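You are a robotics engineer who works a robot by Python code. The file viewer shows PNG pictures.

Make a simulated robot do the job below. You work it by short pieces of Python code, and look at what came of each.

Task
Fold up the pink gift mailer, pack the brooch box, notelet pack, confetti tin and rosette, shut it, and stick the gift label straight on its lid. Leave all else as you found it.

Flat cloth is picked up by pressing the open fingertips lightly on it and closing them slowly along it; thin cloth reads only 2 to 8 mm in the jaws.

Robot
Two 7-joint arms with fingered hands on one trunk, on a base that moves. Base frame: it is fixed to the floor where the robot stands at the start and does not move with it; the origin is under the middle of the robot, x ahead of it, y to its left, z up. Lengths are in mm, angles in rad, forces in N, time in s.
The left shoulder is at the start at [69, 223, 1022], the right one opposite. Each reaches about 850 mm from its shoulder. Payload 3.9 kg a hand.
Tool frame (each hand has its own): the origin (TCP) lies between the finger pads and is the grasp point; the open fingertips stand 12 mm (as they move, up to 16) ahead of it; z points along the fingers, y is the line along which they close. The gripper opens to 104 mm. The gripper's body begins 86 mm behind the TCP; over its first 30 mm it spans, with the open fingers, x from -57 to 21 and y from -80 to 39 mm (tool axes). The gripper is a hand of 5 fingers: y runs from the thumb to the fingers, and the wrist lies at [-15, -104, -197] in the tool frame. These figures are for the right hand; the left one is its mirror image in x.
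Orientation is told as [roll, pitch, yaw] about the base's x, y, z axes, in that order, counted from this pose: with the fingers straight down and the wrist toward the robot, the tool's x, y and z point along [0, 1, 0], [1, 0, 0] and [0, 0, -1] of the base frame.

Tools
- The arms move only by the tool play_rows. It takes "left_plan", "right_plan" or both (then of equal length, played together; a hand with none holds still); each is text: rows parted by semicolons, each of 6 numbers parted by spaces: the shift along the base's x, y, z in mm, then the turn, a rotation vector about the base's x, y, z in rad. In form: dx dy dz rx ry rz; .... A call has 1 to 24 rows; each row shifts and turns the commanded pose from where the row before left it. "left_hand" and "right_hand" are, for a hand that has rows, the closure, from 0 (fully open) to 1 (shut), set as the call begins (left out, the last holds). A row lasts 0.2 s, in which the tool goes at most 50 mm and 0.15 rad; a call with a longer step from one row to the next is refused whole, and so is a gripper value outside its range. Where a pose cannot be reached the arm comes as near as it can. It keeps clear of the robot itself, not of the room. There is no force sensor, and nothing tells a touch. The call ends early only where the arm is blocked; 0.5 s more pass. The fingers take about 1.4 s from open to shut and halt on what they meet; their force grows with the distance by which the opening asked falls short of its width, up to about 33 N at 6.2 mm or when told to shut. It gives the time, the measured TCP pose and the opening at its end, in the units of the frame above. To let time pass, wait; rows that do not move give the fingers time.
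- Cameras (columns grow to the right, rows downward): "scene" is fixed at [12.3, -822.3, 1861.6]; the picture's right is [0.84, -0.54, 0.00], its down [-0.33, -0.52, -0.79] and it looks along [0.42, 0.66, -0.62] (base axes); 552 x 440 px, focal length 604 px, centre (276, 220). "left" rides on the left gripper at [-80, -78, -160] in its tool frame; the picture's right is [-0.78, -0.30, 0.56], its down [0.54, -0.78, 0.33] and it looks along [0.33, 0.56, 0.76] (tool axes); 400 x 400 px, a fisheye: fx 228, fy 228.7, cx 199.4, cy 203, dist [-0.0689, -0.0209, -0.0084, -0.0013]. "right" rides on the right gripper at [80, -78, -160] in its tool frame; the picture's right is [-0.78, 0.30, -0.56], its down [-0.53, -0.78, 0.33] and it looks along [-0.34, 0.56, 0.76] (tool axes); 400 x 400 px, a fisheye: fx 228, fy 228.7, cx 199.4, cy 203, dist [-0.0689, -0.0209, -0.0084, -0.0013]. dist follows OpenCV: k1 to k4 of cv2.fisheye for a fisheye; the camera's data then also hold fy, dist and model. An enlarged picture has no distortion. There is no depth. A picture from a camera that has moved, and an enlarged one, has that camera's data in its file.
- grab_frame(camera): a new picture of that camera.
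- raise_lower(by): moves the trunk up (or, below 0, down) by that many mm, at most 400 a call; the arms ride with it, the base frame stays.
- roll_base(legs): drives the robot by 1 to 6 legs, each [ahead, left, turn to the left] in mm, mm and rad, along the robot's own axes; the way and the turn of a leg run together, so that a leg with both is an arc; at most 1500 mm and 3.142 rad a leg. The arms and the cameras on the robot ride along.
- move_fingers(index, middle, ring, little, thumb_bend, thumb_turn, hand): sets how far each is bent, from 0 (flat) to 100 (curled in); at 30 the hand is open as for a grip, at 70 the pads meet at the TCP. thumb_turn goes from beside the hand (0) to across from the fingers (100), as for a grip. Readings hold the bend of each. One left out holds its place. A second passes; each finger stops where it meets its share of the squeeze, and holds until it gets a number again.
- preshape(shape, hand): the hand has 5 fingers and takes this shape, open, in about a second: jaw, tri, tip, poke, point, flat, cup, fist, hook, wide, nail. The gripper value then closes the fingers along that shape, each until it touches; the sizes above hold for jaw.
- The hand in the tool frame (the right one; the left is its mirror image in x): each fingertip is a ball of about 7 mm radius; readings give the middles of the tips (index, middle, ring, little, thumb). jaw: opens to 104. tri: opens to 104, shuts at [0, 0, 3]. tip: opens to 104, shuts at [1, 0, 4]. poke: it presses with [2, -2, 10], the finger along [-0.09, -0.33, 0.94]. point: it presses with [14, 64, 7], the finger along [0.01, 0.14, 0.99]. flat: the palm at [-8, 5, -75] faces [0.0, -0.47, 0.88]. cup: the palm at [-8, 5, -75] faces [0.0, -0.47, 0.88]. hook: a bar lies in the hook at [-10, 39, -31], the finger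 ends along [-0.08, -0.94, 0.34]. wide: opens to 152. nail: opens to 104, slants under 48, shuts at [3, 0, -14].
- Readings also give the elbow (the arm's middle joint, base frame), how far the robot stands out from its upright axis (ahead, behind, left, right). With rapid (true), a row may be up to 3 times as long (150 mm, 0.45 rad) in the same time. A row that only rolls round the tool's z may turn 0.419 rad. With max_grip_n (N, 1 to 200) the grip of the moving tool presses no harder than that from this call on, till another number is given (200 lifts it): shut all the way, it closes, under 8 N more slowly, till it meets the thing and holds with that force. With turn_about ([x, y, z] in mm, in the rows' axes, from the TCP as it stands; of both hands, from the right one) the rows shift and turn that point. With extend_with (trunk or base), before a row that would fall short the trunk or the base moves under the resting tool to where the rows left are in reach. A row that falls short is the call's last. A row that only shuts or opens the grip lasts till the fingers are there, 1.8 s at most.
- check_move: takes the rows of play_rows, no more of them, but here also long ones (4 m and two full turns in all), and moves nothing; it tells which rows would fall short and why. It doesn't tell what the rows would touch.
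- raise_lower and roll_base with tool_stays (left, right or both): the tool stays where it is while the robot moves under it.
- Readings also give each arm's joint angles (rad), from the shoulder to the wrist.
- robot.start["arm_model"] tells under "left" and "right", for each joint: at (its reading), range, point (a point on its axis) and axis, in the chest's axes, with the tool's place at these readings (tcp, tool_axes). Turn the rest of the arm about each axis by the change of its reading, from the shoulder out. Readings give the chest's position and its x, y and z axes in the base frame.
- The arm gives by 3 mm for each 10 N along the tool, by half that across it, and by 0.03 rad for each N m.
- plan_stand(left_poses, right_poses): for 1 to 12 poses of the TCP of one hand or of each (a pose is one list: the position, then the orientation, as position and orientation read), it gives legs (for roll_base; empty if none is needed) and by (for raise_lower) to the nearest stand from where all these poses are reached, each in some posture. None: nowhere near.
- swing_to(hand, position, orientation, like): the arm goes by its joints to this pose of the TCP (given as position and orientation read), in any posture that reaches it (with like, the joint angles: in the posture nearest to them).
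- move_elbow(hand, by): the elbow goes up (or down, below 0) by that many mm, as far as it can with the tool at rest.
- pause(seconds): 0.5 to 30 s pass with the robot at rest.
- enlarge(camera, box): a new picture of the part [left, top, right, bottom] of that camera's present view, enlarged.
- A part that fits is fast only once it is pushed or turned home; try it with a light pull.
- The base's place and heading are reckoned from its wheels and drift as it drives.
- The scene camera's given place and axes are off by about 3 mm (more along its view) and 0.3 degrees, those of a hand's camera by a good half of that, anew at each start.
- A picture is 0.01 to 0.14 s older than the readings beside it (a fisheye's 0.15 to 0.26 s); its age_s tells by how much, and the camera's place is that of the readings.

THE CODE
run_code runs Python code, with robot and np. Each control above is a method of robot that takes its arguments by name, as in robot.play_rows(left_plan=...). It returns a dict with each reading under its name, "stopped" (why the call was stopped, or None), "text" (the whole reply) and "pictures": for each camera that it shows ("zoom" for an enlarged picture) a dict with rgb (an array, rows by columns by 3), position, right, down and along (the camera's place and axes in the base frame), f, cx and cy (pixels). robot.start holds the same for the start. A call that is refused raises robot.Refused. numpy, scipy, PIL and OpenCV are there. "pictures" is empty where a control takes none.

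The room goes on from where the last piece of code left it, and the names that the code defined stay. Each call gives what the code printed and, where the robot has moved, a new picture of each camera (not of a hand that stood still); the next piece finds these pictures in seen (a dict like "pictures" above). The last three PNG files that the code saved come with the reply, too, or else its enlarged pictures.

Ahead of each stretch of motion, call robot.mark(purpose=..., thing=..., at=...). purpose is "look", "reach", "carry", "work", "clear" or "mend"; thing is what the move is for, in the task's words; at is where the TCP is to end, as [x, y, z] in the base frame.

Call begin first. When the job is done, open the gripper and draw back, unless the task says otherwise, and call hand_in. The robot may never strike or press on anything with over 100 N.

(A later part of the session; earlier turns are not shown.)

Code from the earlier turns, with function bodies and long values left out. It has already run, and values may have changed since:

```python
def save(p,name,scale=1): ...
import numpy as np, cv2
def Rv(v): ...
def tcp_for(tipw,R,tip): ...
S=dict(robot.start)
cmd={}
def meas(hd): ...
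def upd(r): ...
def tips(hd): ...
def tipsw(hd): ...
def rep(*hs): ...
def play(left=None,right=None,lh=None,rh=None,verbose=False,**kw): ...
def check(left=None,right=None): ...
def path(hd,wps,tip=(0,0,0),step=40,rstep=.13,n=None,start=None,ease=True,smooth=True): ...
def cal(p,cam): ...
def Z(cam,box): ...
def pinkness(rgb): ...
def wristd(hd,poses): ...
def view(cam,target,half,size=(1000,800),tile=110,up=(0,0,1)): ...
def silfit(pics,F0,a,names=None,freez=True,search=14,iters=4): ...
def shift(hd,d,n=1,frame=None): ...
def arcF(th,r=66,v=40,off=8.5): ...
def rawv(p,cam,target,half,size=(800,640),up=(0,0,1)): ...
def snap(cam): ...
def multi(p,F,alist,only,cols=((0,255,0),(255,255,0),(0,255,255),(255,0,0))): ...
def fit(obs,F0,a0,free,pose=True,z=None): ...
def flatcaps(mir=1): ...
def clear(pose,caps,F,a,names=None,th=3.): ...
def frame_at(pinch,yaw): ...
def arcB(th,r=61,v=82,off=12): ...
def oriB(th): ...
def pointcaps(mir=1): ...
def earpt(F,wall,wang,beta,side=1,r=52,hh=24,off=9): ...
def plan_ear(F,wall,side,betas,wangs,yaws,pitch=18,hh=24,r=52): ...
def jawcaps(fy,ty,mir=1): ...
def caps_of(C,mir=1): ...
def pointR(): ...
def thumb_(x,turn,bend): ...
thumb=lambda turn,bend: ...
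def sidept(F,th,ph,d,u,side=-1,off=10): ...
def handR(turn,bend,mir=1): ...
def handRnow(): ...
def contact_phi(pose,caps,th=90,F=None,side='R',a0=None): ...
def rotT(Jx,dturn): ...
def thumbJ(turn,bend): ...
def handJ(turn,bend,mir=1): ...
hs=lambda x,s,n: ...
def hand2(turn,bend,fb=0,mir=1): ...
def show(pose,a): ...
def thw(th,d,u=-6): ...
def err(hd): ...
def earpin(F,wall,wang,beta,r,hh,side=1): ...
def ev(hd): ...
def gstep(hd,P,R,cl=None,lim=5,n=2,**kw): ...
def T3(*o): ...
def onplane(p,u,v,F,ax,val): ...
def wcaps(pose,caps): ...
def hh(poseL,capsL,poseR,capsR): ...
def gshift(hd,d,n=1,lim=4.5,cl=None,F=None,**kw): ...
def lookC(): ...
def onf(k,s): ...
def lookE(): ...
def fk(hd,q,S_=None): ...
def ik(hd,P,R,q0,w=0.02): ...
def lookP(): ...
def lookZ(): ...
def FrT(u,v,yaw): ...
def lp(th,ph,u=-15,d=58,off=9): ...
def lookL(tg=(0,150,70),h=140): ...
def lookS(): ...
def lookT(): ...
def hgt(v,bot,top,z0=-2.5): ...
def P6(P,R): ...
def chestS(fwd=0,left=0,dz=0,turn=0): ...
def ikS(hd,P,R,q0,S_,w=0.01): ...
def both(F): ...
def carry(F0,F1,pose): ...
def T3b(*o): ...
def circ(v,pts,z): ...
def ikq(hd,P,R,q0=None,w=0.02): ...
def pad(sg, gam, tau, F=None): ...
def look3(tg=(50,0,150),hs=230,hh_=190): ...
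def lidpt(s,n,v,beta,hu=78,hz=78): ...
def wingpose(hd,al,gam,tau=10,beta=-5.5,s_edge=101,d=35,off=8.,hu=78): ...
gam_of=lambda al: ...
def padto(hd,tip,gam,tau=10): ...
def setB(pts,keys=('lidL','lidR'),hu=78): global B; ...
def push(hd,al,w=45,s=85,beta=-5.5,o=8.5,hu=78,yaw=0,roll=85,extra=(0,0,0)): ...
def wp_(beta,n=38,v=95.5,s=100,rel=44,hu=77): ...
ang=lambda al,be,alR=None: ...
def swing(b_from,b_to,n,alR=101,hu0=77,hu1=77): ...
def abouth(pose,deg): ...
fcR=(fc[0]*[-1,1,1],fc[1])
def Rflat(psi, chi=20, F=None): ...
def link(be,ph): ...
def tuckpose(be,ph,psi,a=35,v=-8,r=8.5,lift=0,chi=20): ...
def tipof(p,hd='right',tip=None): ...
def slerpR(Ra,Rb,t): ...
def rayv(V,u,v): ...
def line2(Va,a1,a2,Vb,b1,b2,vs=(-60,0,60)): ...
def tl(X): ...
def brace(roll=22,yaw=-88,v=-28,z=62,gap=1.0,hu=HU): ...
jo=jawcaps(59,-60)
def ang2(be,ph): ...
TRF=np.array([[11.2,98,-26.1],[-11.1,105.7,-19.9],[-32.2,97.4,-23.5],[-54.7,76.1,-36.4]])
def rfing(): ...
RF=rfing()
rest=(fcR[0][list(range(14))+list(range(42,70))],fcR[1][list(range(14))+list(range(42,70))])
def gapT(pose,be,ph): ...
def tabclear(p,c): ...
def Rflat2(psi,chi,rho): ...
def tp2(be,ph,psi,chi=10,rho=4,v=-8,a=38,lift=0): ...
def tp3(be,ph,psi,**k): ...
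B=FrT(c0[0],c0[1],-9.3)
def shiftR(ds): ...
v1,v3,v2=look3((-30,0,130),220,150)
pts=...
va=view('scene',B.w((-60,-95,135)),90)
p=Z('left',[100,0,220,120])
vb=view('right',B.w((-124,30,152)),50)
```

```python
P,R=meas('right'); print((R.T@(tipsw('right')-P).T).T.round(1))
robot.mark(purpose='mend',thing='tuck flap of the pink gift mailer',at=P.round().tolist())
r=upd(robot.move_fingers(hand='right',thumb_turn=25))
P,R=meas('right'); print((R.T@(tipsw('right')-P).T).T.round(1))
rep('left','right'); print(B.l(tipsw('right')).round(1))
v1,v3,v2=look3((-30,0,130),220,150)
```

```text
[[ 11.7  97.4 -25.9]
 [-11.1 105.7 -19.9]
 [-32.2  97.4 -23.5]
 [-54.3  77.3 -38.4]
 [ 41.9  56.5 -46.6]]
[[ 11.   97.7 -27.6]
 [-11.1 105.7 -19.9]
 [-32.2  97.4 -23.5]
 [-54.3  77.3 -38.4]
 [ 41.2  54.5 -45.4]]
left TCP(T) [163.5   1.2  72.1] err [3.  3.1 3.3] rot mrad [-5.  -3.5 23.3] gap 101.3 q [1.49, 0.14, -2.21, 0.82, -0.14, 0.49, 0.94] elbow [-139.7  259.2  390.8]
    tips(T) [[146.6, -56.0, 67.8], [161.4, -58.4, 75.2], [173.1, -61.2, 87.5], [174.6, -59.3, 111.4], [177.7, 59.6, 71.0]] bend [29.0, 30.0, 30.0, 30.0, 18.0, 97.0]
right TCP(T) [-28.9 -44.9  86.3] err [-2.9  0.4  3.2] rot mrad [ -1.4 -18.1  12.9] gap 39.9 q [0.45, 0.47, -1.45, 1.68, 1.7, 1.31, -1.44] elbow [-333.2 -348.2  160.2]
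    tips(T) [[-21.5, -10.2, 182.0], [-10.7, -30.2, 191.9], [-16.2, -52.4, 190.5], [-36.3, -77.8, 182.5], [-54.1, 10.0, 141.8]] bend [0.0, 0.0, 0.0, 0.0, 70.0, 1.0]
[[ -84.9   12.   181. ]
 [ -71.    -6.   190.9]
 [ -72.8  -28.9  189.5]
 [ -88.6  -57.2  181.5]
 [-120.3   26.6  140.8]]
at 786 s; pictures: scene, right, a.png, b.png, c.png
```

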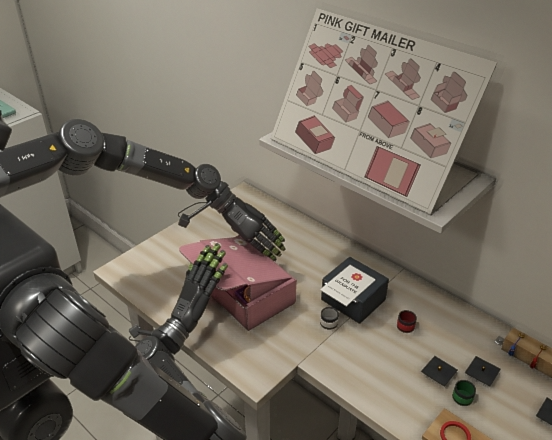

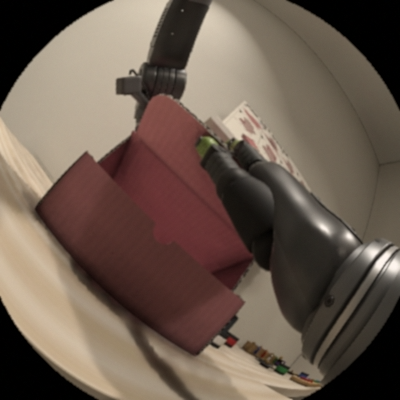

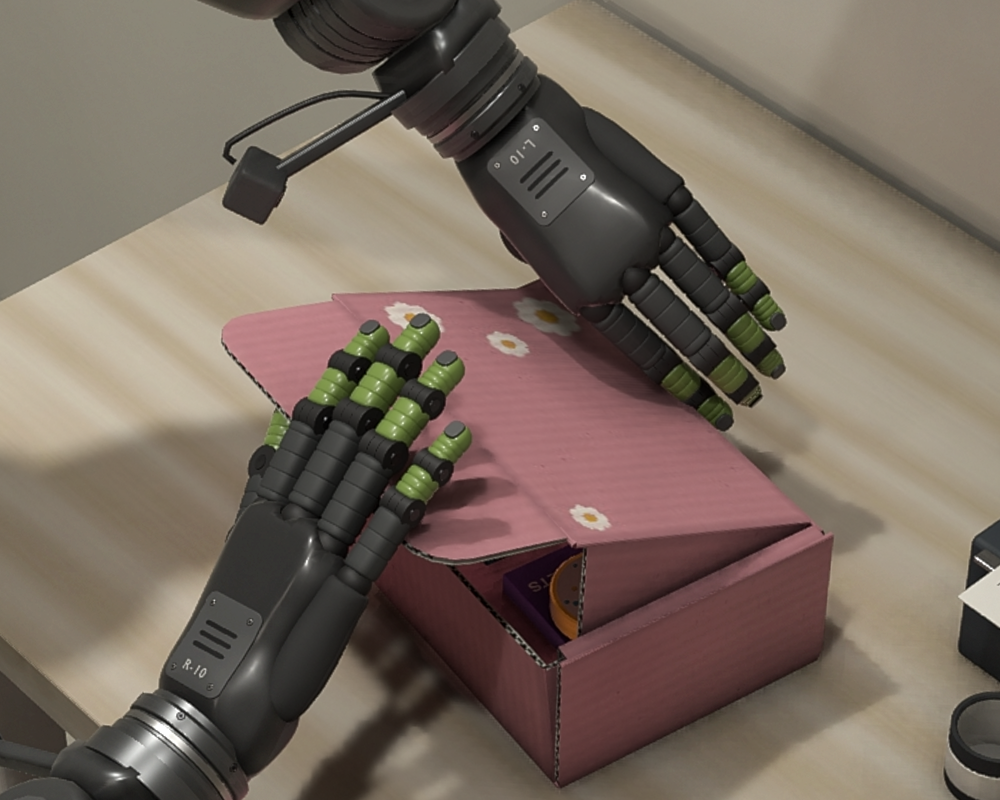

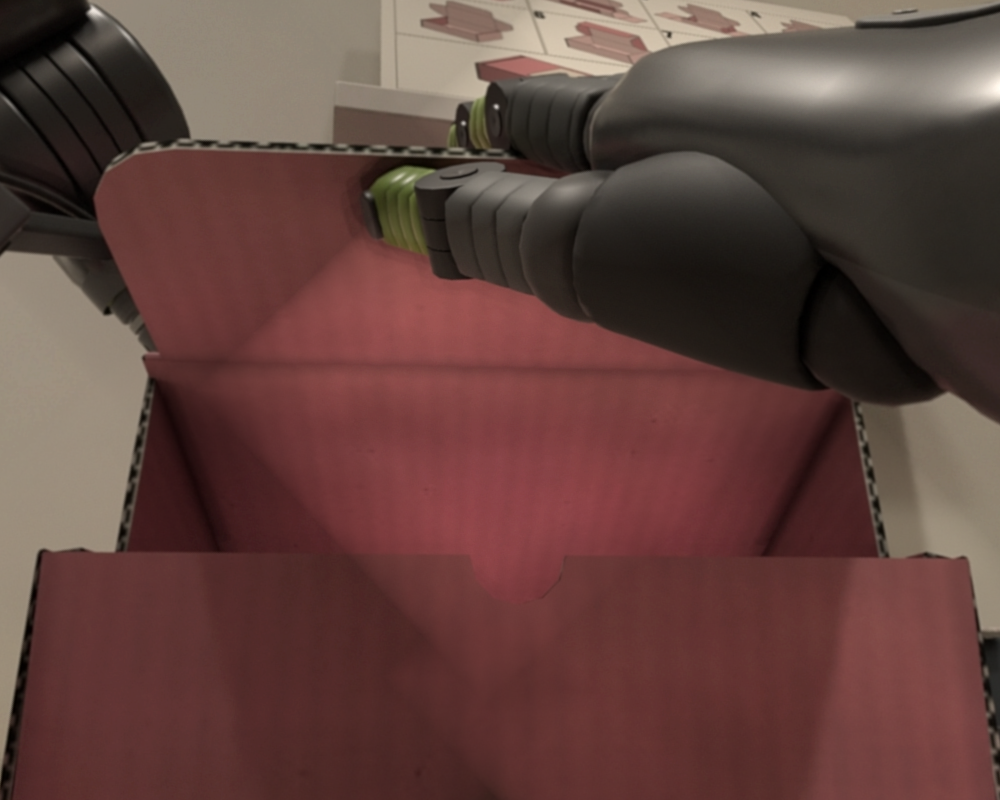

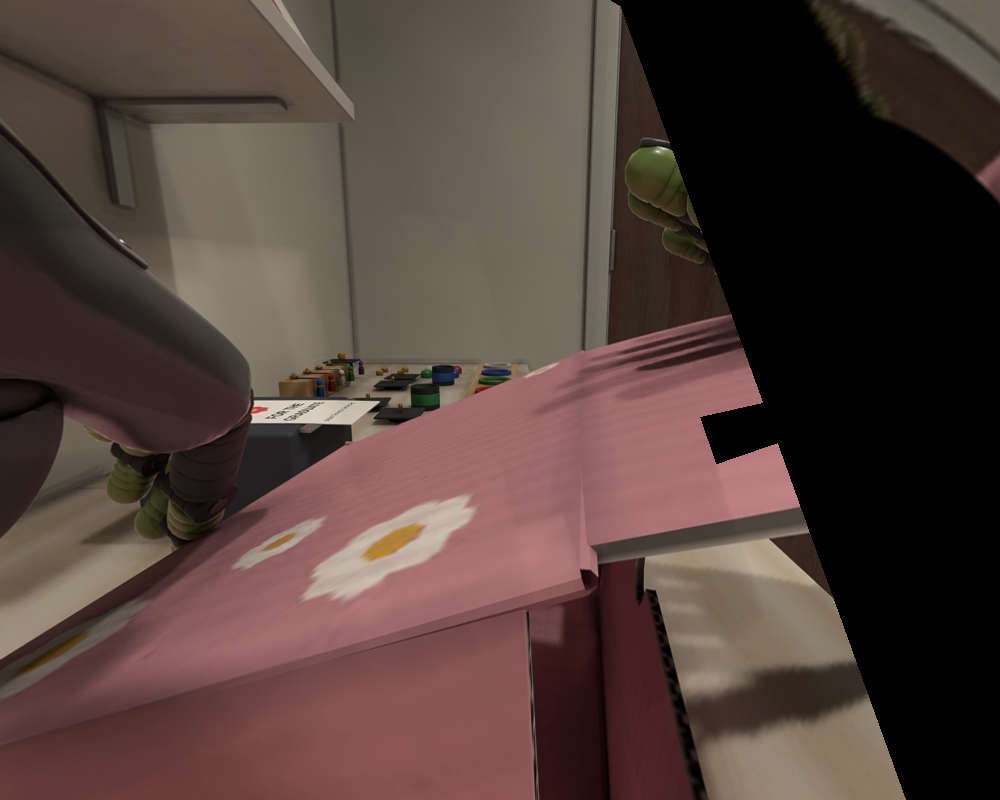

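```python
def rotabout(pose,X,axis,deg,shift=(0,0,0)):
    Q=Rv(np.radians(deg)*np.array(axis)); X=B.w(X); return X+Q@(pose[0]-X)+B.R@np.array(shift,float),Q@pose[1]
p1=rotabout(cmd['right'],(-124,0,152),B.R[:,1],10,(-9,0,0))
r=play(right=path('right',[p1],n=3))
P,R=meas('right'); print((R.T@(tipsw('right')-P).T).T.round(1)[4],S['right_bend'])
if S['right_bend'][5]<15:
    r=upd(robot.move_fingers(hand='right',thumb_turn=25))
P,R=meas('right'); print((R.T@(tipsw('right')-P).T).T.round(1)[4])
rep('left','right'); print(B.l(tipsw('right')).round(1))
v1,v3,v2=look3((-30,0,130),220,150)
```

```text
[ 38.7  55.  -42.7] [0.0, 0.0, 0.0, 0.0, 70.0, 1.0]
[ 38.7  55.  -42.7]
left TCP(T) [163.7   1.2  72.6] err [3.2 3.2 3.8] rot mrad [-6.2 -0.1 11.3] gap 101.9 q [1.49, 0.15, -2.2, 0.82, -0.14, 0.5, 0.94] elbow [-140.7  261.8  388.7]
    tips(T) [[145.2, -57.4, 68.4], [160.9, -58.4, 75.8], [172.6, -61.2, 88.0], [174.2, -59.3, 111.9], [178.6, 59.5, 71.4]] bend [28.0, 30.0, 30.0, 30.0, 32.0, 96.0]
right TCP(T) [-47.2 -42.1  77.5] err [ 0.3 -0.3  0.4] rot mrad [-4.  -8.6  3.1] gap 38.4 q [0.42, 0.49, -1.43, 1.82, 1.89, 1.29, -1.58] elbow [-342.3 -356.8  159.2]
    tips(T) [[-22.2, -10.7, 170.0], [-10.0, -30.1, 178.3], [-16.0, -52.3, 177.5], [-37.1, -78.7, 171.4], [-58.6, 9.1, 137.4]] bend [0.0, 0.0, 0.0, 0.0, 70.0, 1.0]
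[[ -85.5   11.4  169. ]
 [ -70.4   -5.9  177.3]
 [ -72.6  -28.7  176.5]
 [ -89.2  -58.2  170.4]
 [-124.6   25.   136.4]]
at 788 s; pictures: scene, right, a.png, b.png, c.png
```

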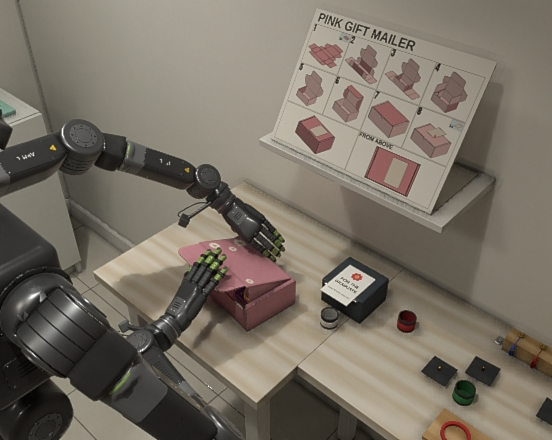

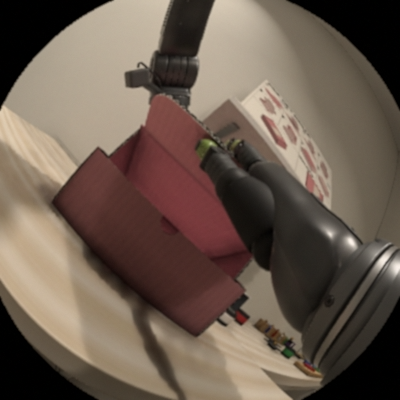

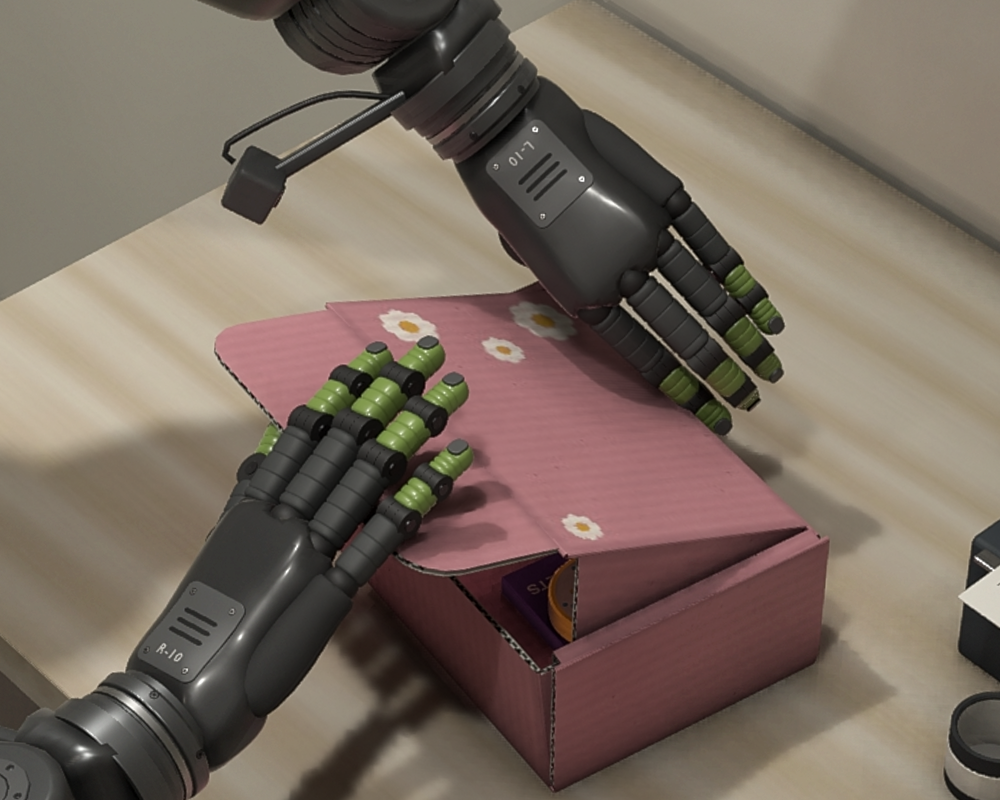

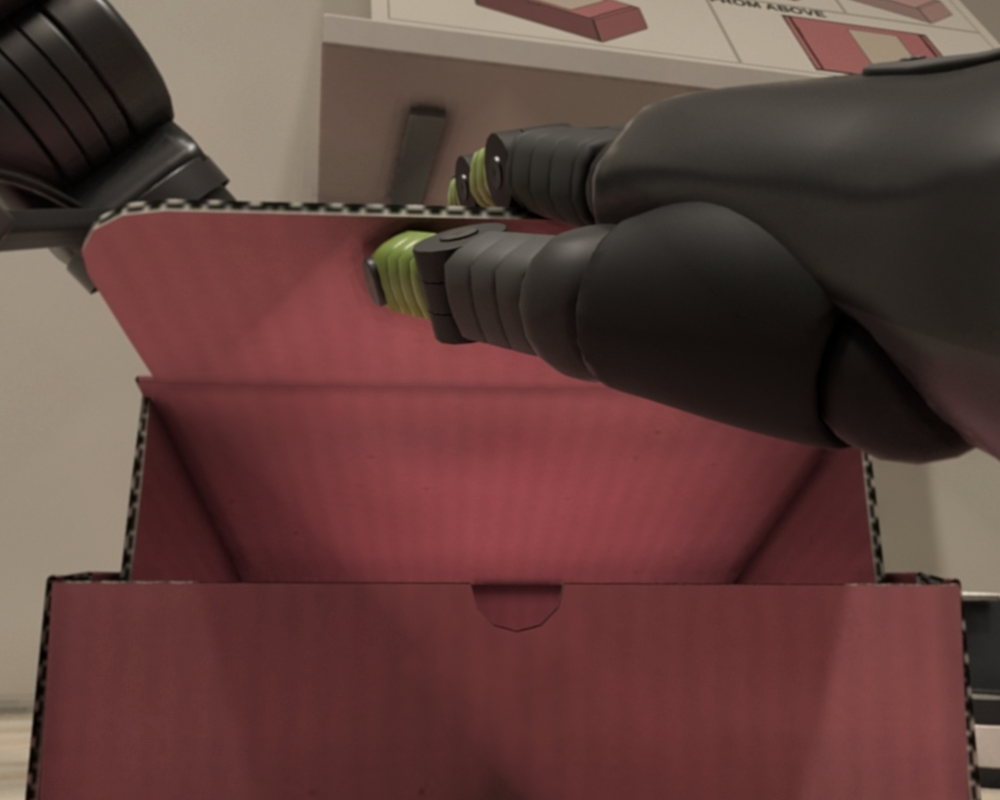

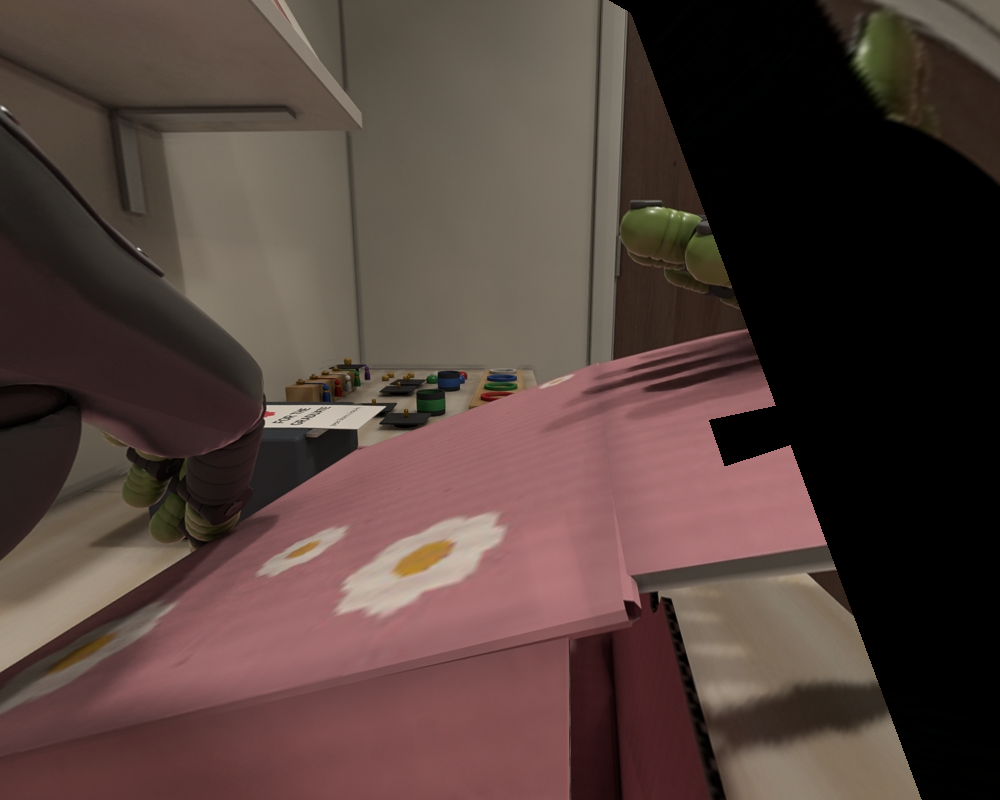

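```python
print(r['text'])
pts=dict(
lidL=T3((v1,327,303),(v3,137,378),(v2,632,608)),
lidR=T3((v1,567,556),(v2,594,365)),
)
for k,v in pts.items(): print(k,v)
print('bR',onplane(v1,829,537,B,2,78),'hingeR',onplane(v1,805,526,B,2,77),'bL',onplane(v1,536,281,B,2,78))
print(line2(v1,(226,367),(404,561),v3,(150,207),(440,210)))
va=view('scene',B.w((-125,15,145)),60); save(va['rgb'],'a.png')
vb=view('right',B.w((-126,20,145)),50); save(vb['rgb'],'b.png')
```

```text
clock: 787.8
left_position: [612.2, 187.9, 854.6]
left_orientation: [0.595, -0.006, -1.544]
left_finger_gap: 101.9
left_shape: jaw
left_bend: [28.0, 30.0, 30.0, 30.0, 32.0, 96.0]
left_fingertips: [[-6.0, 61.3, 1.4], [11.0, 58.6, 4.0], [27.8, 58.7, 0.6], [42.1, 56.6, -18.6], [0.1, -60.1, 1.1]]
left_joint angles: [1.492, 0.147, -2.204, 0.822, -0.145, 0.503, 0.935]
left_elbow: [250.1, 359.6, 1170.7]
right_position: [420.0, 90.8, 859.5]
right_orientation: [-0.378, -0.992, 0.653]
right_finger_gap: 38.4
right_shape: fingers
right_bend: [0.0, 0.0, 0.0, 0.0, 70.0, 1.0]
right_fingertips: [[10.4, 96.6, -27.0], [-11.1, 105.7, -19.9], [-32.2, 97.4, -23.5], [-55.4, 76.1, -37.3], [38.7, 55.0, -42.7]]
right_joint angles: [0.422, 0.492, -1.431, 1.822, 1.894, 1.288, -1.576]
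right_elbow: [217.6, -290.2, 941.2]
trunk travel left (down, up): [-328.0, 63.0]
robot x, y, heading: [-13.0, 22.1, 0.268]
stands out: [667.0, 349.0, 335.0, 424.0]
chest position: [-30.4, 16.8, 1214.0]
chest axes: [[0.9645, 0.2635, -0.0167], [-0.2636, 0.9646, 0.0001], [0.0161, 0.0043, 0.9999]]
lidL (array([-60.6,  97.4, 129.6]), array([1. , 1.1, 0.5]))
lidR (array([-58.4, -96.5, 129.3]), array([0.5, 0.5]))
bR [  74.7 -106.6   78. ] hingeR [ 70.7 -94.5  77. ] bL [ 62.9 112.1  78. ]
[array([-128.2,  -60. ,  149.1]), array([-128.8,    0. ,  148.2]), array([-129.3,   60. ,  147.4])]
at 788 s; pictures: a.png, b.png
```

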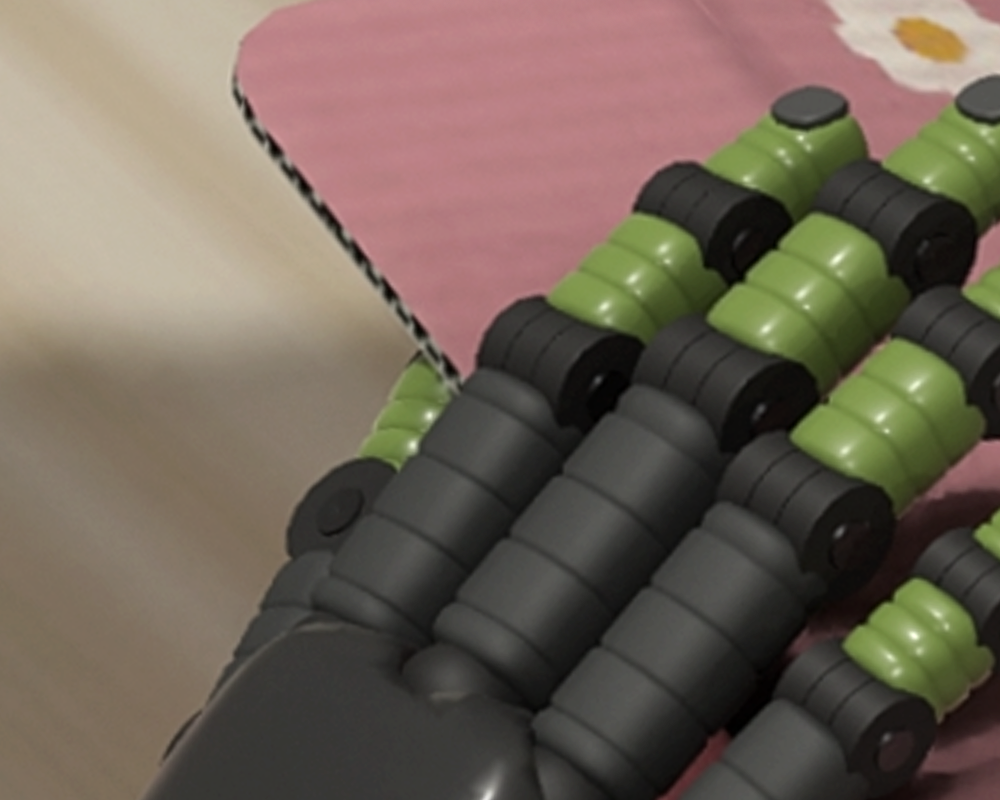

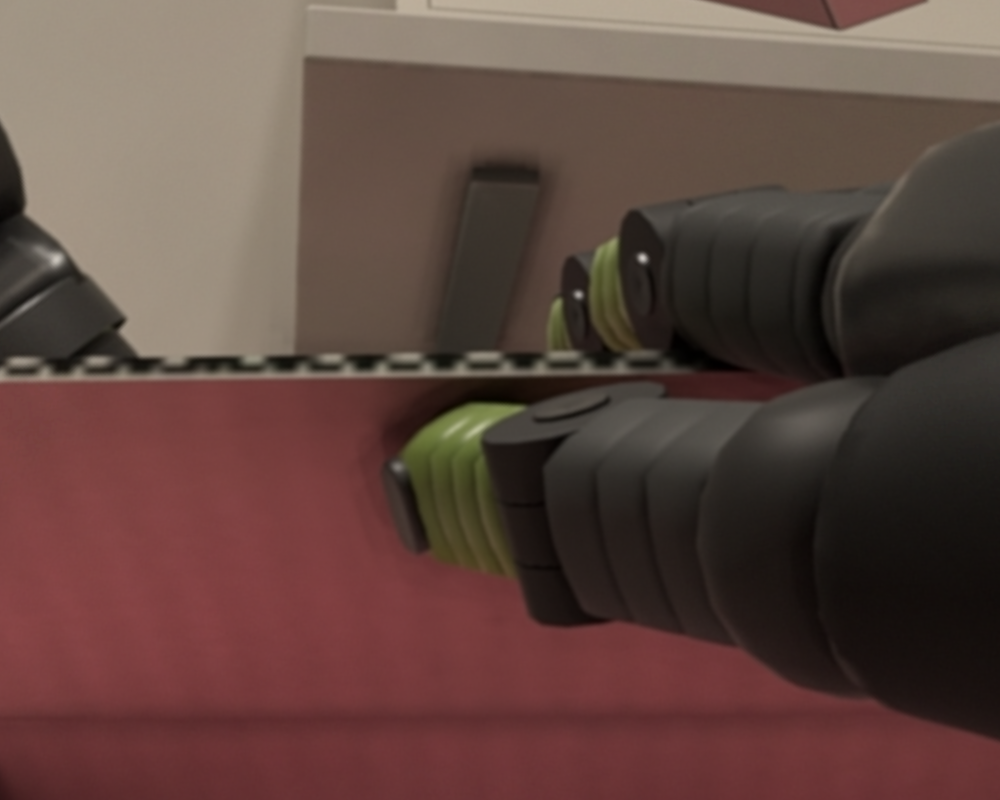

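```python
r=upd(robot.move_fingers(hand='right',thumb_bend=62,thumb_turn=28))
print(S['right_bend'],S['right_fingertips'])
print(B.l(tipsw('right')).round(1),ev('right').round(1))
va=view('scene',B.w((-110,15,145)),110); save(va['rgb'],'a.png')
vb=view('right',B.w((-126,20,145)),70); save(vb['rgb'],'b.png')
```

```text
[0.0, 0.0, 0.0, 0.0, 76.0, 1.0] [[10.4, 96.6, -27.0], [-11.1, 105.7, -19.9], [-32.2, 97.4, -23.5], [-55.4, 76.1, -37.3], [55.1, 45.1, -46.7]]
[[ -85.4   11.3  168.9]
 [ -70.3   -5.9  177.2]
 [ -72.5  -28.7  176.4]
 [ -89.1  -58.2  170.3]
 [-136.2   37.4  126.8]] [ 0.4 -0.3  0.3]
at 789 s; pictures: scene, right, left, a.png, b.png
```

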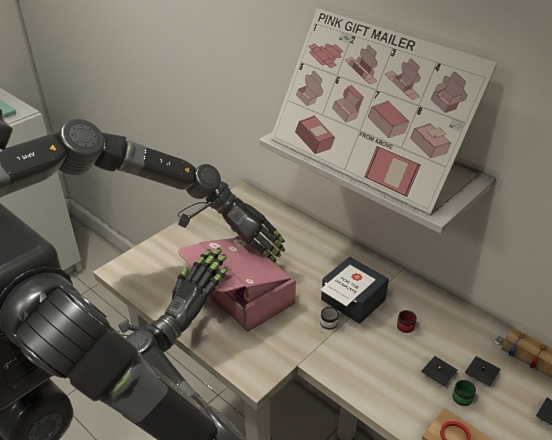

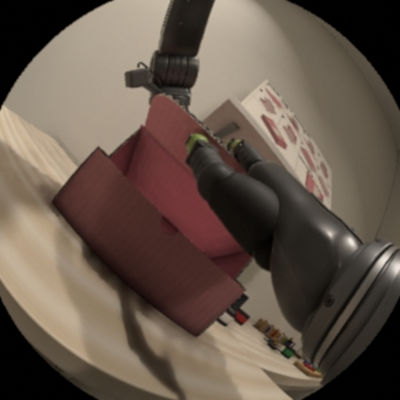

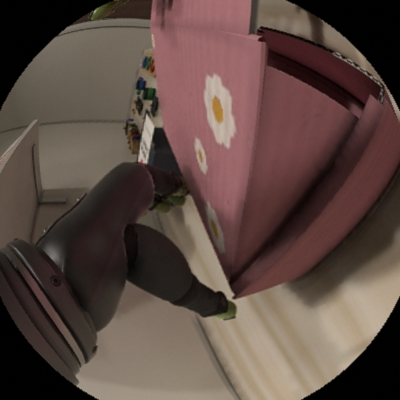

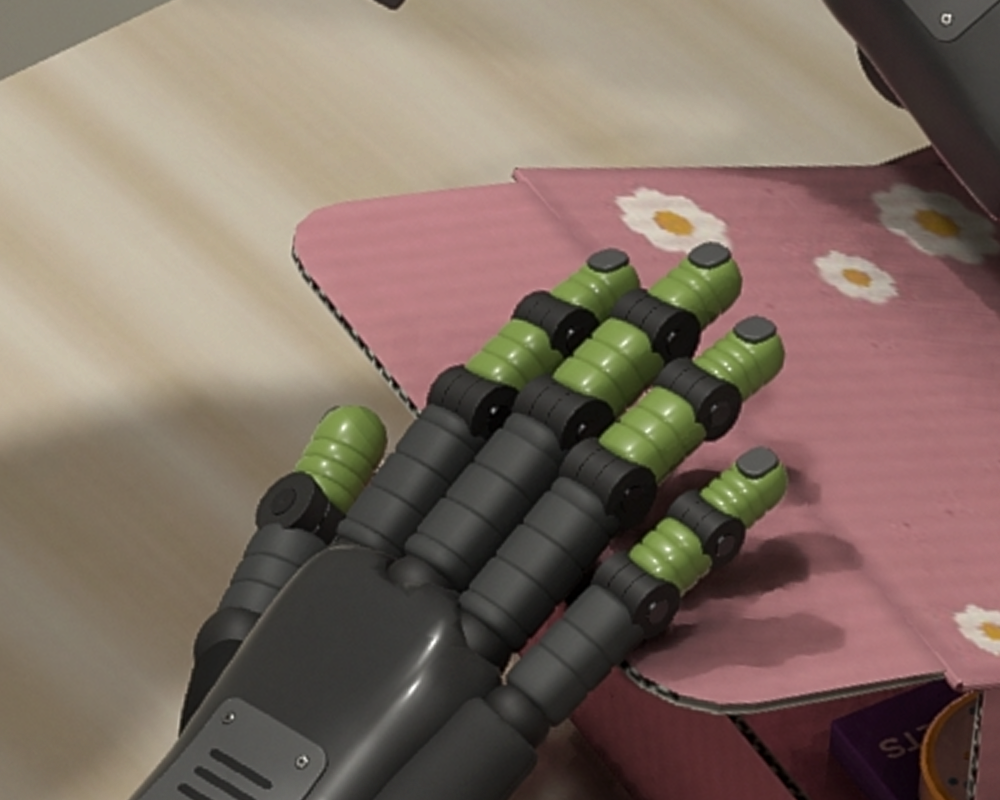

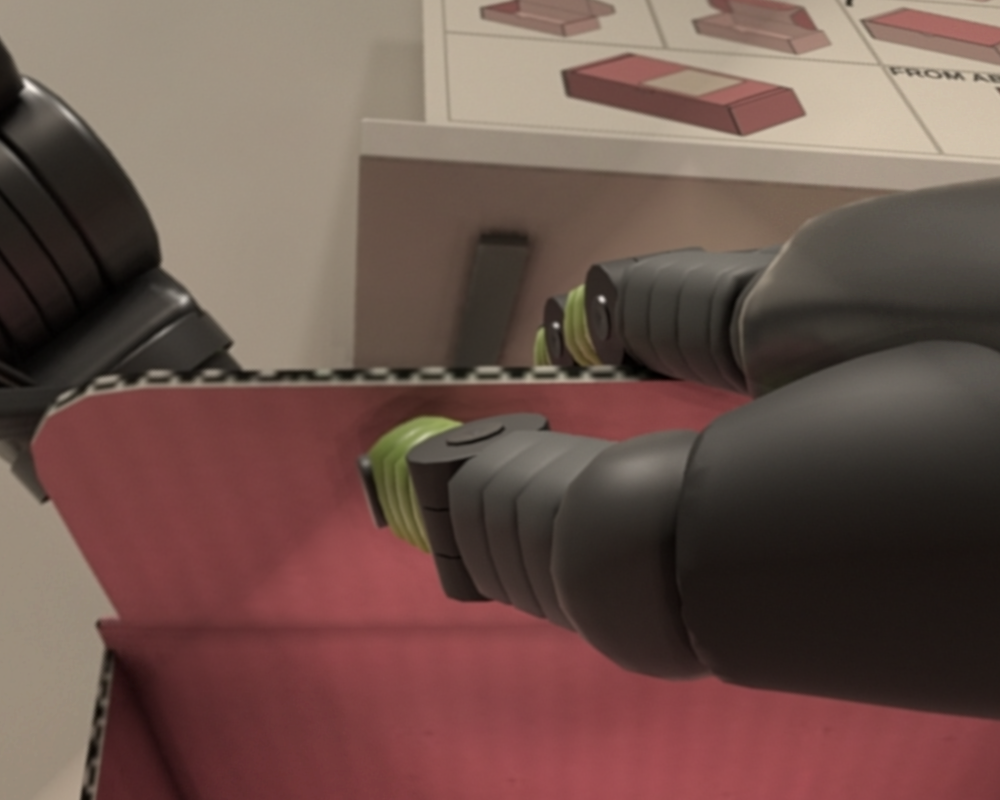

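```python
HU=70.5
TH=np.array([55.1,45.1,-46.7]); THip=TH+np.array([3,-22,-11.8]); THm=np.array([42,-5,-80.])
THc=(np.array([TH*(1-t)+THip*t for t in np.linspace(0,1,6)]+[THip*(1-t)+THm*t for t in np.linspace(0,1,6)]),np.r_[np.linspace(7.5,9.5,6),np.linspace(9.5,13,6)])
def gapTh(pose,be,ph):
    E,t,n=link(be,ph); P=B.l(pose[0]+THc[0]@pose[1].T)-E; s=np.clip(P@t,0,72); d=np.hypot(P@t-s,P@n)*np.where((P@n>0)&(P@t<72),-1,1)-THc[1]-1.25; i=d.argmin()
    return round(float(d[i]),1),int(i),round(72-float(s[i]),1)
E,t,n=link(68.2,6.5); print(E,E+72*t,gapT(meas('right'),68.2,6.5),gapTh(meas('right'),68.2,6.5))
from scipy.optimize import brentq
def forkpose(be,ph,psi,chi,rho,K=13,v=0,lift=0):
    E,t,n=link(be,ph); R=Rflat2(psi,chi,rho); a=B.R.T@R@(RF[0][K-3]-RF[0][K+3]); a[1]=0; a/=np.linalg.norm(a); up=np.array([-a[2],0,a[0]])
    X=E+72*t+up*10; X[1]=v; P=tcp_for(B.w(X),R,RF[0][K])
    for _ in range(3): P=P-B.R@up*gapT((P,R),be,ph)[0][0]
    return P+B.R@up*lift,R
for chi in (-10,-20):
  for be,ph,psi in ((68,6.5,26),(66,14,31),(62,27,37),(56,43,43),(50,60,47),(45,74,48),(42,82,48)):
    try: rho=brentq(lambda r_:gapTh(forkpose(be,ph,psi,chi,r_),be,ph)[0],-20,45,xtol=.2)
    except Exception as e: rho=0; print('none')
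    p=forkpose(be,ph,psi,chi,rho); E,t,n=link(be,ph)
    print(chi,(be,ph,psi),'rho',round(rho,1),'T',(E+72*t)[[0,2]].round(0),'thumb',gapTh(p,be,ph),[(float(a),b,c) for a,b,c in gapT(p,be,ph)],'table',tabclear(p,rest),wristd('right',[p]))
```

```text
[-59.    0.  129.3] [-128.5    0.   148.3] [(np.float64(-0.9), 15, 72), (np.float64(-1.3), 17, 72), (np.float64(-1.8), 17, 72), (np.float64(-0.4), 15, 72)] (14.1, 0, 0.0)
-10 (68, 6.5, 26) rho -3.4 T [-128.  149.] thumb (-0.0, 0, 2.5) [(-0.0, 13, 72), (-2.3, 15, 72), (-5.8, 12, 72), (-7.0, 0, 59)] table 83 [451]
-10 (66, 14, 31) rho -3.3 T [-128.  147.] thumb (0.0, 0, 2.5) [(-0.0, 13, 72), (-2.3, 15, 72), (-5.8, 12, 72), (-6.9, 0, 59)] table 68 [468]
-10 (62, 27, 37) rho -3.6 T [-125.  144.] thumb (-0.0, 0, 1.9) [(0.0, 13, 72), (-2.4, 15, 72), (-6.0, 12, 72), (-6.0, 0, 59)] table 48 [490]
-10 (56, 43, 43) rho -3.7 T [-116.  144.] thumb (0.0, 0, 1.2) [(0.0, 13, 72), (-2.4, 15, 72), (-6.0, 12, 72), (-5.1, 0, 59)] table 29 [512]
-10 (50, 60, 47) rho -3.9 T [-104.  143.] thumb (-0.0, 0, 0.1) [(-0.0, 13, 72), (-2.5, 15, 72), (-6.2, 12, 72), (-3.7, 4, 71)] table 11 [531]
-10 (45, 74, 48) rho -3.8 T [-91. 141.] thumb (0.0, 0, 0.0) [(0.0, 13, 72), (-2.4, 15, 72), (-6.3, 11, 70), (-3.8, 4, 72)] table 1 [540]
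none
-10 (42, 82, 48) rho 0 T [-83. 141.] thumb (1.1, 0, 0.0) [(-0.0, 0, 29), (-0.5, 0, 23), (-4.2, 0, 35), (-8.6, 3, 71)] table -3 [544]
-20 (68, 6.5, 26) rho 5.3 T [-128.  149.] thumb (0.0, 0, 13.2) [(0.0, 13, 72), (0.9, 13, 72), (-1.5, 9, 72), (-5.0, 0, 72)] table 78 [483]
-20 (66, 14, 31) rho 5.1 T [-128.  147.] thumb (0.0, 0, 13.0) [(-0.0, 13, 72), (0.8, 13, 72), (-1.6, 9, 72), (-5.0, 0, 72)] table 63 [499]
-20 (62, 27, 37) rho 4.1 T [-125.  144.] thumb (0.0, 0, 12.1) [(0.0, 13, 72), (0.4, 13, 72), (-2.3, 10, 72), (-5.0, 0, 72)] table 45 [518]
-20 (56, 43, 43) rho 2.9 T [-116.  144.] thumb (0.0, 0, 11.0) [(0.0, 13, 72), (0.0, 13, 72), (-3.2, 10, 72), (-4.5, 0, 72)] table 26 [537]
-20 (50, 60, 47) rho 1.2 T [-104.  143.] thumb (0.0, 0, 9.3) [(0.0, 13, 72), (-0.6, 13, 72), (-4.5, 10, 72), (-3.1, 0, 72)] table 9 [553]
-20 (45, 74, 48) rho -0.3 T [-91. 141.] thumb (0.0, 0, 7.6) [(0.0, 13, 72), (-1.2, 13, 72), (-6.0, 0, 43), (-1.6, 0, 72)] table -1 [560]
-20 (42, 82, 48) rho 1.3 T [-83. 141.] thumb (-0.1, 0, 6.8) [(0.0, 0, 30), (-0.9, 0, 29), (-5.0, 0, 44), (-4.9, 0, 72)] table -5 [564]
at 789 s; pictures: none, as the robot has not moved
```

```python
def gapTx(pose,be,ph):
    E,t,n=link(be,ph); P=B.l(pose[0]+RF[0]@pose[1].T)-E; s=np.clip(P@t,0,72); d=np.hypot(P@t-s,P@n)*np.where((P@n<0)&(P@t<72)&(P@t>0),-1,1)-RF[1]-0.3
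    return d.reshape(4,21),s.reshape(4,21)
def fork(be,ph,psi,chi,rho,g=0,v=0):
    E,t,n=link(be,ph); R=Rflat2(psi,chi,rho); p=np.radians(psi); f=np.array([np.cos(p),0,np.sin(p)]); up=np.array([-f[2],0,f[0]])
    def at(o):
        X=E+72*t+up*25+f*o; X[1]=v; P=tcp_for(B.w(X),R,RF[0][13])
        for _ in range(6): P=P-B.R@up*gapTx((P,R),be,ph)[0].min()
        return P,R
    for o in np.arange(-15,40,.5):
        ps=at(o)
        if gapTh(ps,be,ph)[0]<=g: break
    return ps,o
def info(p,be,ph):
    d,s=gapTx(p,be,ph); E,t,n=link(be,ph); tips=B.l(p[0]+TRF@p[1].T)
    return 'thumb',gapTh(p,be,ph),'fing',[(round(float(d[i].min()),1),int(d[i].argmin())) for i in range(4)],'tip d',[round(float((x-E)@t)) for x in tips],'tipgap',d[:,0].round(0).tolist(),'tab',tabclear(p,rest),wristd('right',[p])
for k in [(68,6.5,26,-22,10),(68,6.5,26,-26,10),(68,6.5,26,-22,13),(62,27,40,-22,10),(55,46,43,-20,7),(55,46,43,-16,5),(48,66,44,-14,3),(48,66,44,-10,3),(44,75,44,-10,3),(44,75,44,-10,0),(44,75,45,-5,1),(44,75,46,0,1)]:
    p,o=fork(*k); print(k,o,*info(p,*k[:2]))
```

```text
(68, 6.5, 26, -22, 10) 3.0 thumb (-0.1, 0, 18.0) fing [(1.1, 15), (3.8, 15), (3.2, 10), (0.0, 0)] tip d [39, 40, 53, 79] tipgap [20.0, 23.0, 13.0, 0.0] tab 75 [494]
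(68, 6.5, 26, -26, 10) 1.0 thumb (-0.1, 0, 19.7) fing [(0.0, 13), (2.3, 12), (1.2, 8), (3.9, 0)] tip d [40, 43, 57, 83] tipgap [18.0, 19.0, 9.0, 4.0] tab 72 [506]
(68, 6.5, 26, -22, 13) 6.0 thumb (-0.1, 0, 22.0) fing [(0.0, 15), (3.7, 15), (5.3, 10), (2.3, 0)] tip d [37, 39, 53, 79] tipgap [23.0, 26.0, 17.0, 2.0] tab 73 [498]
(62, 27, 40, -22, 10) 3.5 thumb (-0.4, 0, 18.1) fing [(1.2, 15), (3.9, 15), (3.5, 10), (0.0, 0)] tip d [38, 39, 53, 79] tipgap [21.0, 23.0, 14.0, 0.0] tab 34 [537]
(55, 46, 43, -20, 7) 1.0 thumb (-0.4, 0, 10.1) fing [(4.9, 13), (6.4, 13), (4.4, 9), (0.0, 0)] tip d [37, 36, 50, 78] tipgap [16.0, 18.0, 11.0, 0.0] tab 27 [540]
(55, 46, 43, -16, 5) -3.0 thumb (-0.1, 0, 1.6) fing [(6.7, 11), (7.6, 12), (5.3, 9), (0.0, 0)] tip d [41, 38, 51, 78] tipgap [16.0, 18.0, 11.0, 0.0] tab 30 [528]
(48, 66, 44, -14, 3) -5.5 thumb (-0.2, 0, 0.0) fing [(8.3, 11), (8.8, 11), (5.9, 9), (0.0, 0)] tip d [39, 35, 48, 77] tipgap [10.0, 11.0, 6.0, 0.0] tab 21 [531]
(48, 66, 44, -10, 3) -1.5 thumb (-0.1, 0, 0.0) fing [(7.9, 12), (8.8, 13), (6.1, 10), (0.0, 0)] tip d [35, 29, 41, 68] tipgap [10.0, 12.0, 8.0, 0.0] tab 23 [522]
(44, 75, 44, -10, 3) -2.0 thumb (-0.0, 0, 0.0) fing [(7.2, 0), (8.1, 0), (5.1, 0), (0.0, 0)] tip d [34, 28, 40, 68] tipgap [7.0, 8.0, 5.0, 0.0] tab 20 [524]
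(44, 75, 44, -10, 0) -3.5 thumb (0.0, 0, 0.0) fing [(10.3, 0), (9.9, 0), (6.0, 0), (0.0, 0)] tip d [36, 30, 42, 70] tipgap [10.0, 10.0, 6.0, 0.0] tab 24 [520]
(44, 75, 45, -5, 1) 1.5 thumb (-0.1, 0, 0.0) fing [(8.3, 0), (7.8, 15), (5.7, 0), (0.0, 0)] tip d [30, 22, 33, 59] tipgap [8.0, 9.0, 6.0, 0.0] tab 19 [516]
(44, 75, 46, 0, 1) 14.0 thumb (0.0, 0, 3.4) fing [(2.8, 16), (1.8, 17), (0.9, 16), (0.0, 11)] tip d [17, 7, 16, 40] tipgap [7.0, 9.0, 6.0, 0.0] tab 17 [511]
at 789 s; pictures: none, as the robot has not moved
```

```python
def ipose(be,ph,psi,chi,rho,o,v=0,fingers=4):
    E,t,n=link(be,ph); R=Rflat2(psi,chi,rho); p=np.radians(psi); f=np.array([np.cos(p),0,np.sin(p)]); up=np.array([-f[2],0,f[0]])
    X=E+72*t+up*25+f*o; X[1]=v; P=tcp_for(B.w(X),R,RF[0][13])
    for _ in range(8): P=P-B.R@up*gapTx((P,R),be,ph)[0][:fingers].min()
    return P,R
P,R=meas('right'); K=B.l(P+R@RF[0][13]); E,t,n=link(68.2,6.5); print(K,(K-(E+72*t))@[np.cos(np.radians(32)),0,np.sin(np.radians(32))])
p,o=fork(68.2,6.5,26,-26,12,g=1); print(o,*info(p,68.2,6.5))
seq=[(31.5,13,5,3.5),(31,7,8,3),(30,0,10,2.5),(29,-7,11,2),(28,-14,12,2),(27,-21,12,2),(26,-26,12,o)]
TP=[ipose(68.2,6.5,*s,v=K[1]) for s in seq]
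for p in TP: print(B.l(p[0]+p[1]@RF[0][13]).round(1),*info(p,68.2,6.5)[:4],hh(meas('left'),jo,p,fcR))
check(right=TP)
```

```text
[-126.5   -0.9  160.2] 7.976074913378276
1.5 thumb (0.8, 0, 21.0) fing [(0.0, 13), (3.1, 12), (2.8, 8), (4.8, 0)] tip d [40, 43, 58, 84] tipgap [19.0, 20.0, 11.0, 5.0] tab 70 [509]
[-130.1   -0.9  157.7] thumb (16.4, 0, 0.0) fing [(0.0, 15), (0.0, 16), (0.2, 16), (1.5, 12)] (106.4, 97, 14)
[-130.4   -0.9  157.4] thumb (15.1, 0, 2.2) fing [(0.0, 13), (1.0, 16), (2.5, 15), (3.1, 10)] (106.4, 97, 0)
[-130.8   -0.9  157.3] thumb (12.7, 0, 6.4) fing [(0.0, 13), (2.2, 15), (4.3, 15), (3.8, 8)] (104.7, 97, 0)
[-131.1   -0.9  157.2] thumb (9.8, 0, 10.2) fing [(0.0, 13), (2.3, 15), (4.2, 12), (2.7, 4)] (103.3, 97, 0)
[-131.    -0.9  157.3] thumb (6.6, 0, 14.7) fing [(0.0, 13), (2.9, 15), (4.1, 11), (1.3, 1)] (102.0, 97, 0)
[-130.8   -0.9  157.3] thumb (3.0, 0, 18.7) fing [(0.0, 13), (3.3, 13), (3.4, 10), (0.9, 0)] (100.9, 97, 0)
[-131.1   -0.9  157.2] thumb (0.8, 0, 21.0) fing [(0.0, 13), (3.1, 12), (2.8, 8), (4.8, 0)] (100.7, 97, 0)
every row is in reach
right fingertips at the last pose, as now bent (base frame): [[433.0, 94.0, 949.0], [434.0, 69.0, 952.0], [418.0, 53.0, 946.0], [389.0, 41.0, 935.0], [407.0, 153.0, 916.0]]
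at 789 s; pictures: scene
```

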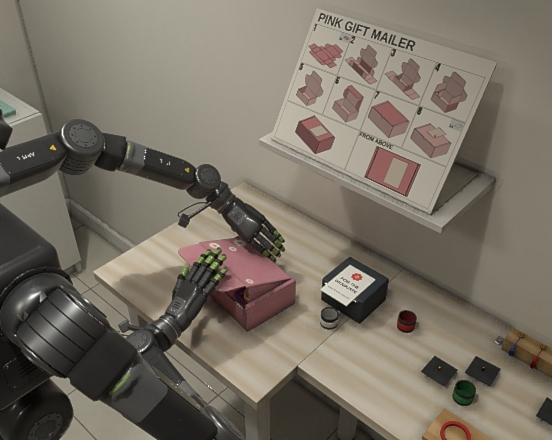

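```python
p,o=fork(68.2,6.5,26,-24,13,g=1); print(o,*info(p,68.2,6.5))
seq=[(31.5,14,4.5,7.5),(31,8,7,7),(30,1,9.5,6.5),(29,-6,11.5,6),(28,-13,13,5.5),(27,-20,13,5),(26,-24,13,o)]
TP=[ipose(68.2,6.5,*s,v=K[1]) for s in seq]
print([gapTh(p,68.2,6.5) for p in TP])
robot.mark(purpose='reach',thing='tuck flap of the pink gift mailer',at=TP[-1][0].round().tolist())
r=play(right=TP)
rep('left','right'); print(B.l(tipsw('right')).round(1))
v1,v3,v2=look3((-60,0,130),200,130)
```

```text
3.5 thumb (0.8, 0, 21.5) fing [(0.0, 15), (3.9, 15), (4.4, 9), (3.3, 0)] tip d [39, 41, 56, 82] tipgap [21.0, 23.0, 14.0, 3.0] tab 71 [504]
[(13.4, 0, 0.0), (11.8, 0, 3.5), (9.8, 0, 8.0), (7.5, 0, 12.4), (4.9, 0, 16.7), (1.5, 0, 20.3), (0.8, 0, 21.5)]
left TCP(T) [159.2   0.9  72.4] err [-1.3  2.9  3.6] rot mrad [-6.2 -0.1  8.3] gap 98.8 q [1.49, 0.15, -2.2, 0.83, -0.15, 0.5, 0.94] elbow [-140.7  261.8  388.7]
    tips(T) [[140.2, -56.9, 67.0], [156.2, -58.7, 75.6], [167.9, -61.6, 87.8], [169.5, -59.7, 111.7], [174.2, 59.1, 71.2]] bend [28.0, 30.0, 30.0, 30.0, 34.0, 97.0]
right TCP(T) [-62.7 -34.2  71.1] err [ 0.5 -2.6 -0.4] rot mrad [-2.9 -4.8  3.1] gap 112.0 q [0.3, -0.02, -1.21, 1.42, 1.76, 1.83, -1.57] elbow [-367.1 -193.6  117.7]
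    tips(T) [[-31.6, -43.1, 166.1], [-36.2, -66.6, 170.8], [-54.8, -79.2, 165.9], [-87.2, -84.3, 155.6], [-40.7, 52.2, 82.1]] bend [0.0, 0.0, 0.0, 0.0, 62.0, 27.0]
[[ -89.6  -22.2  165.1]
 [ -90.3  -46.1  169.8]
 [-106.6  -61.5  164.9]
 [-137.8  -71.8  154.6]
 [-114.    70.4   81.1]]
at 791 s; pictures: scene, right, a.png, b.png, c.png
```

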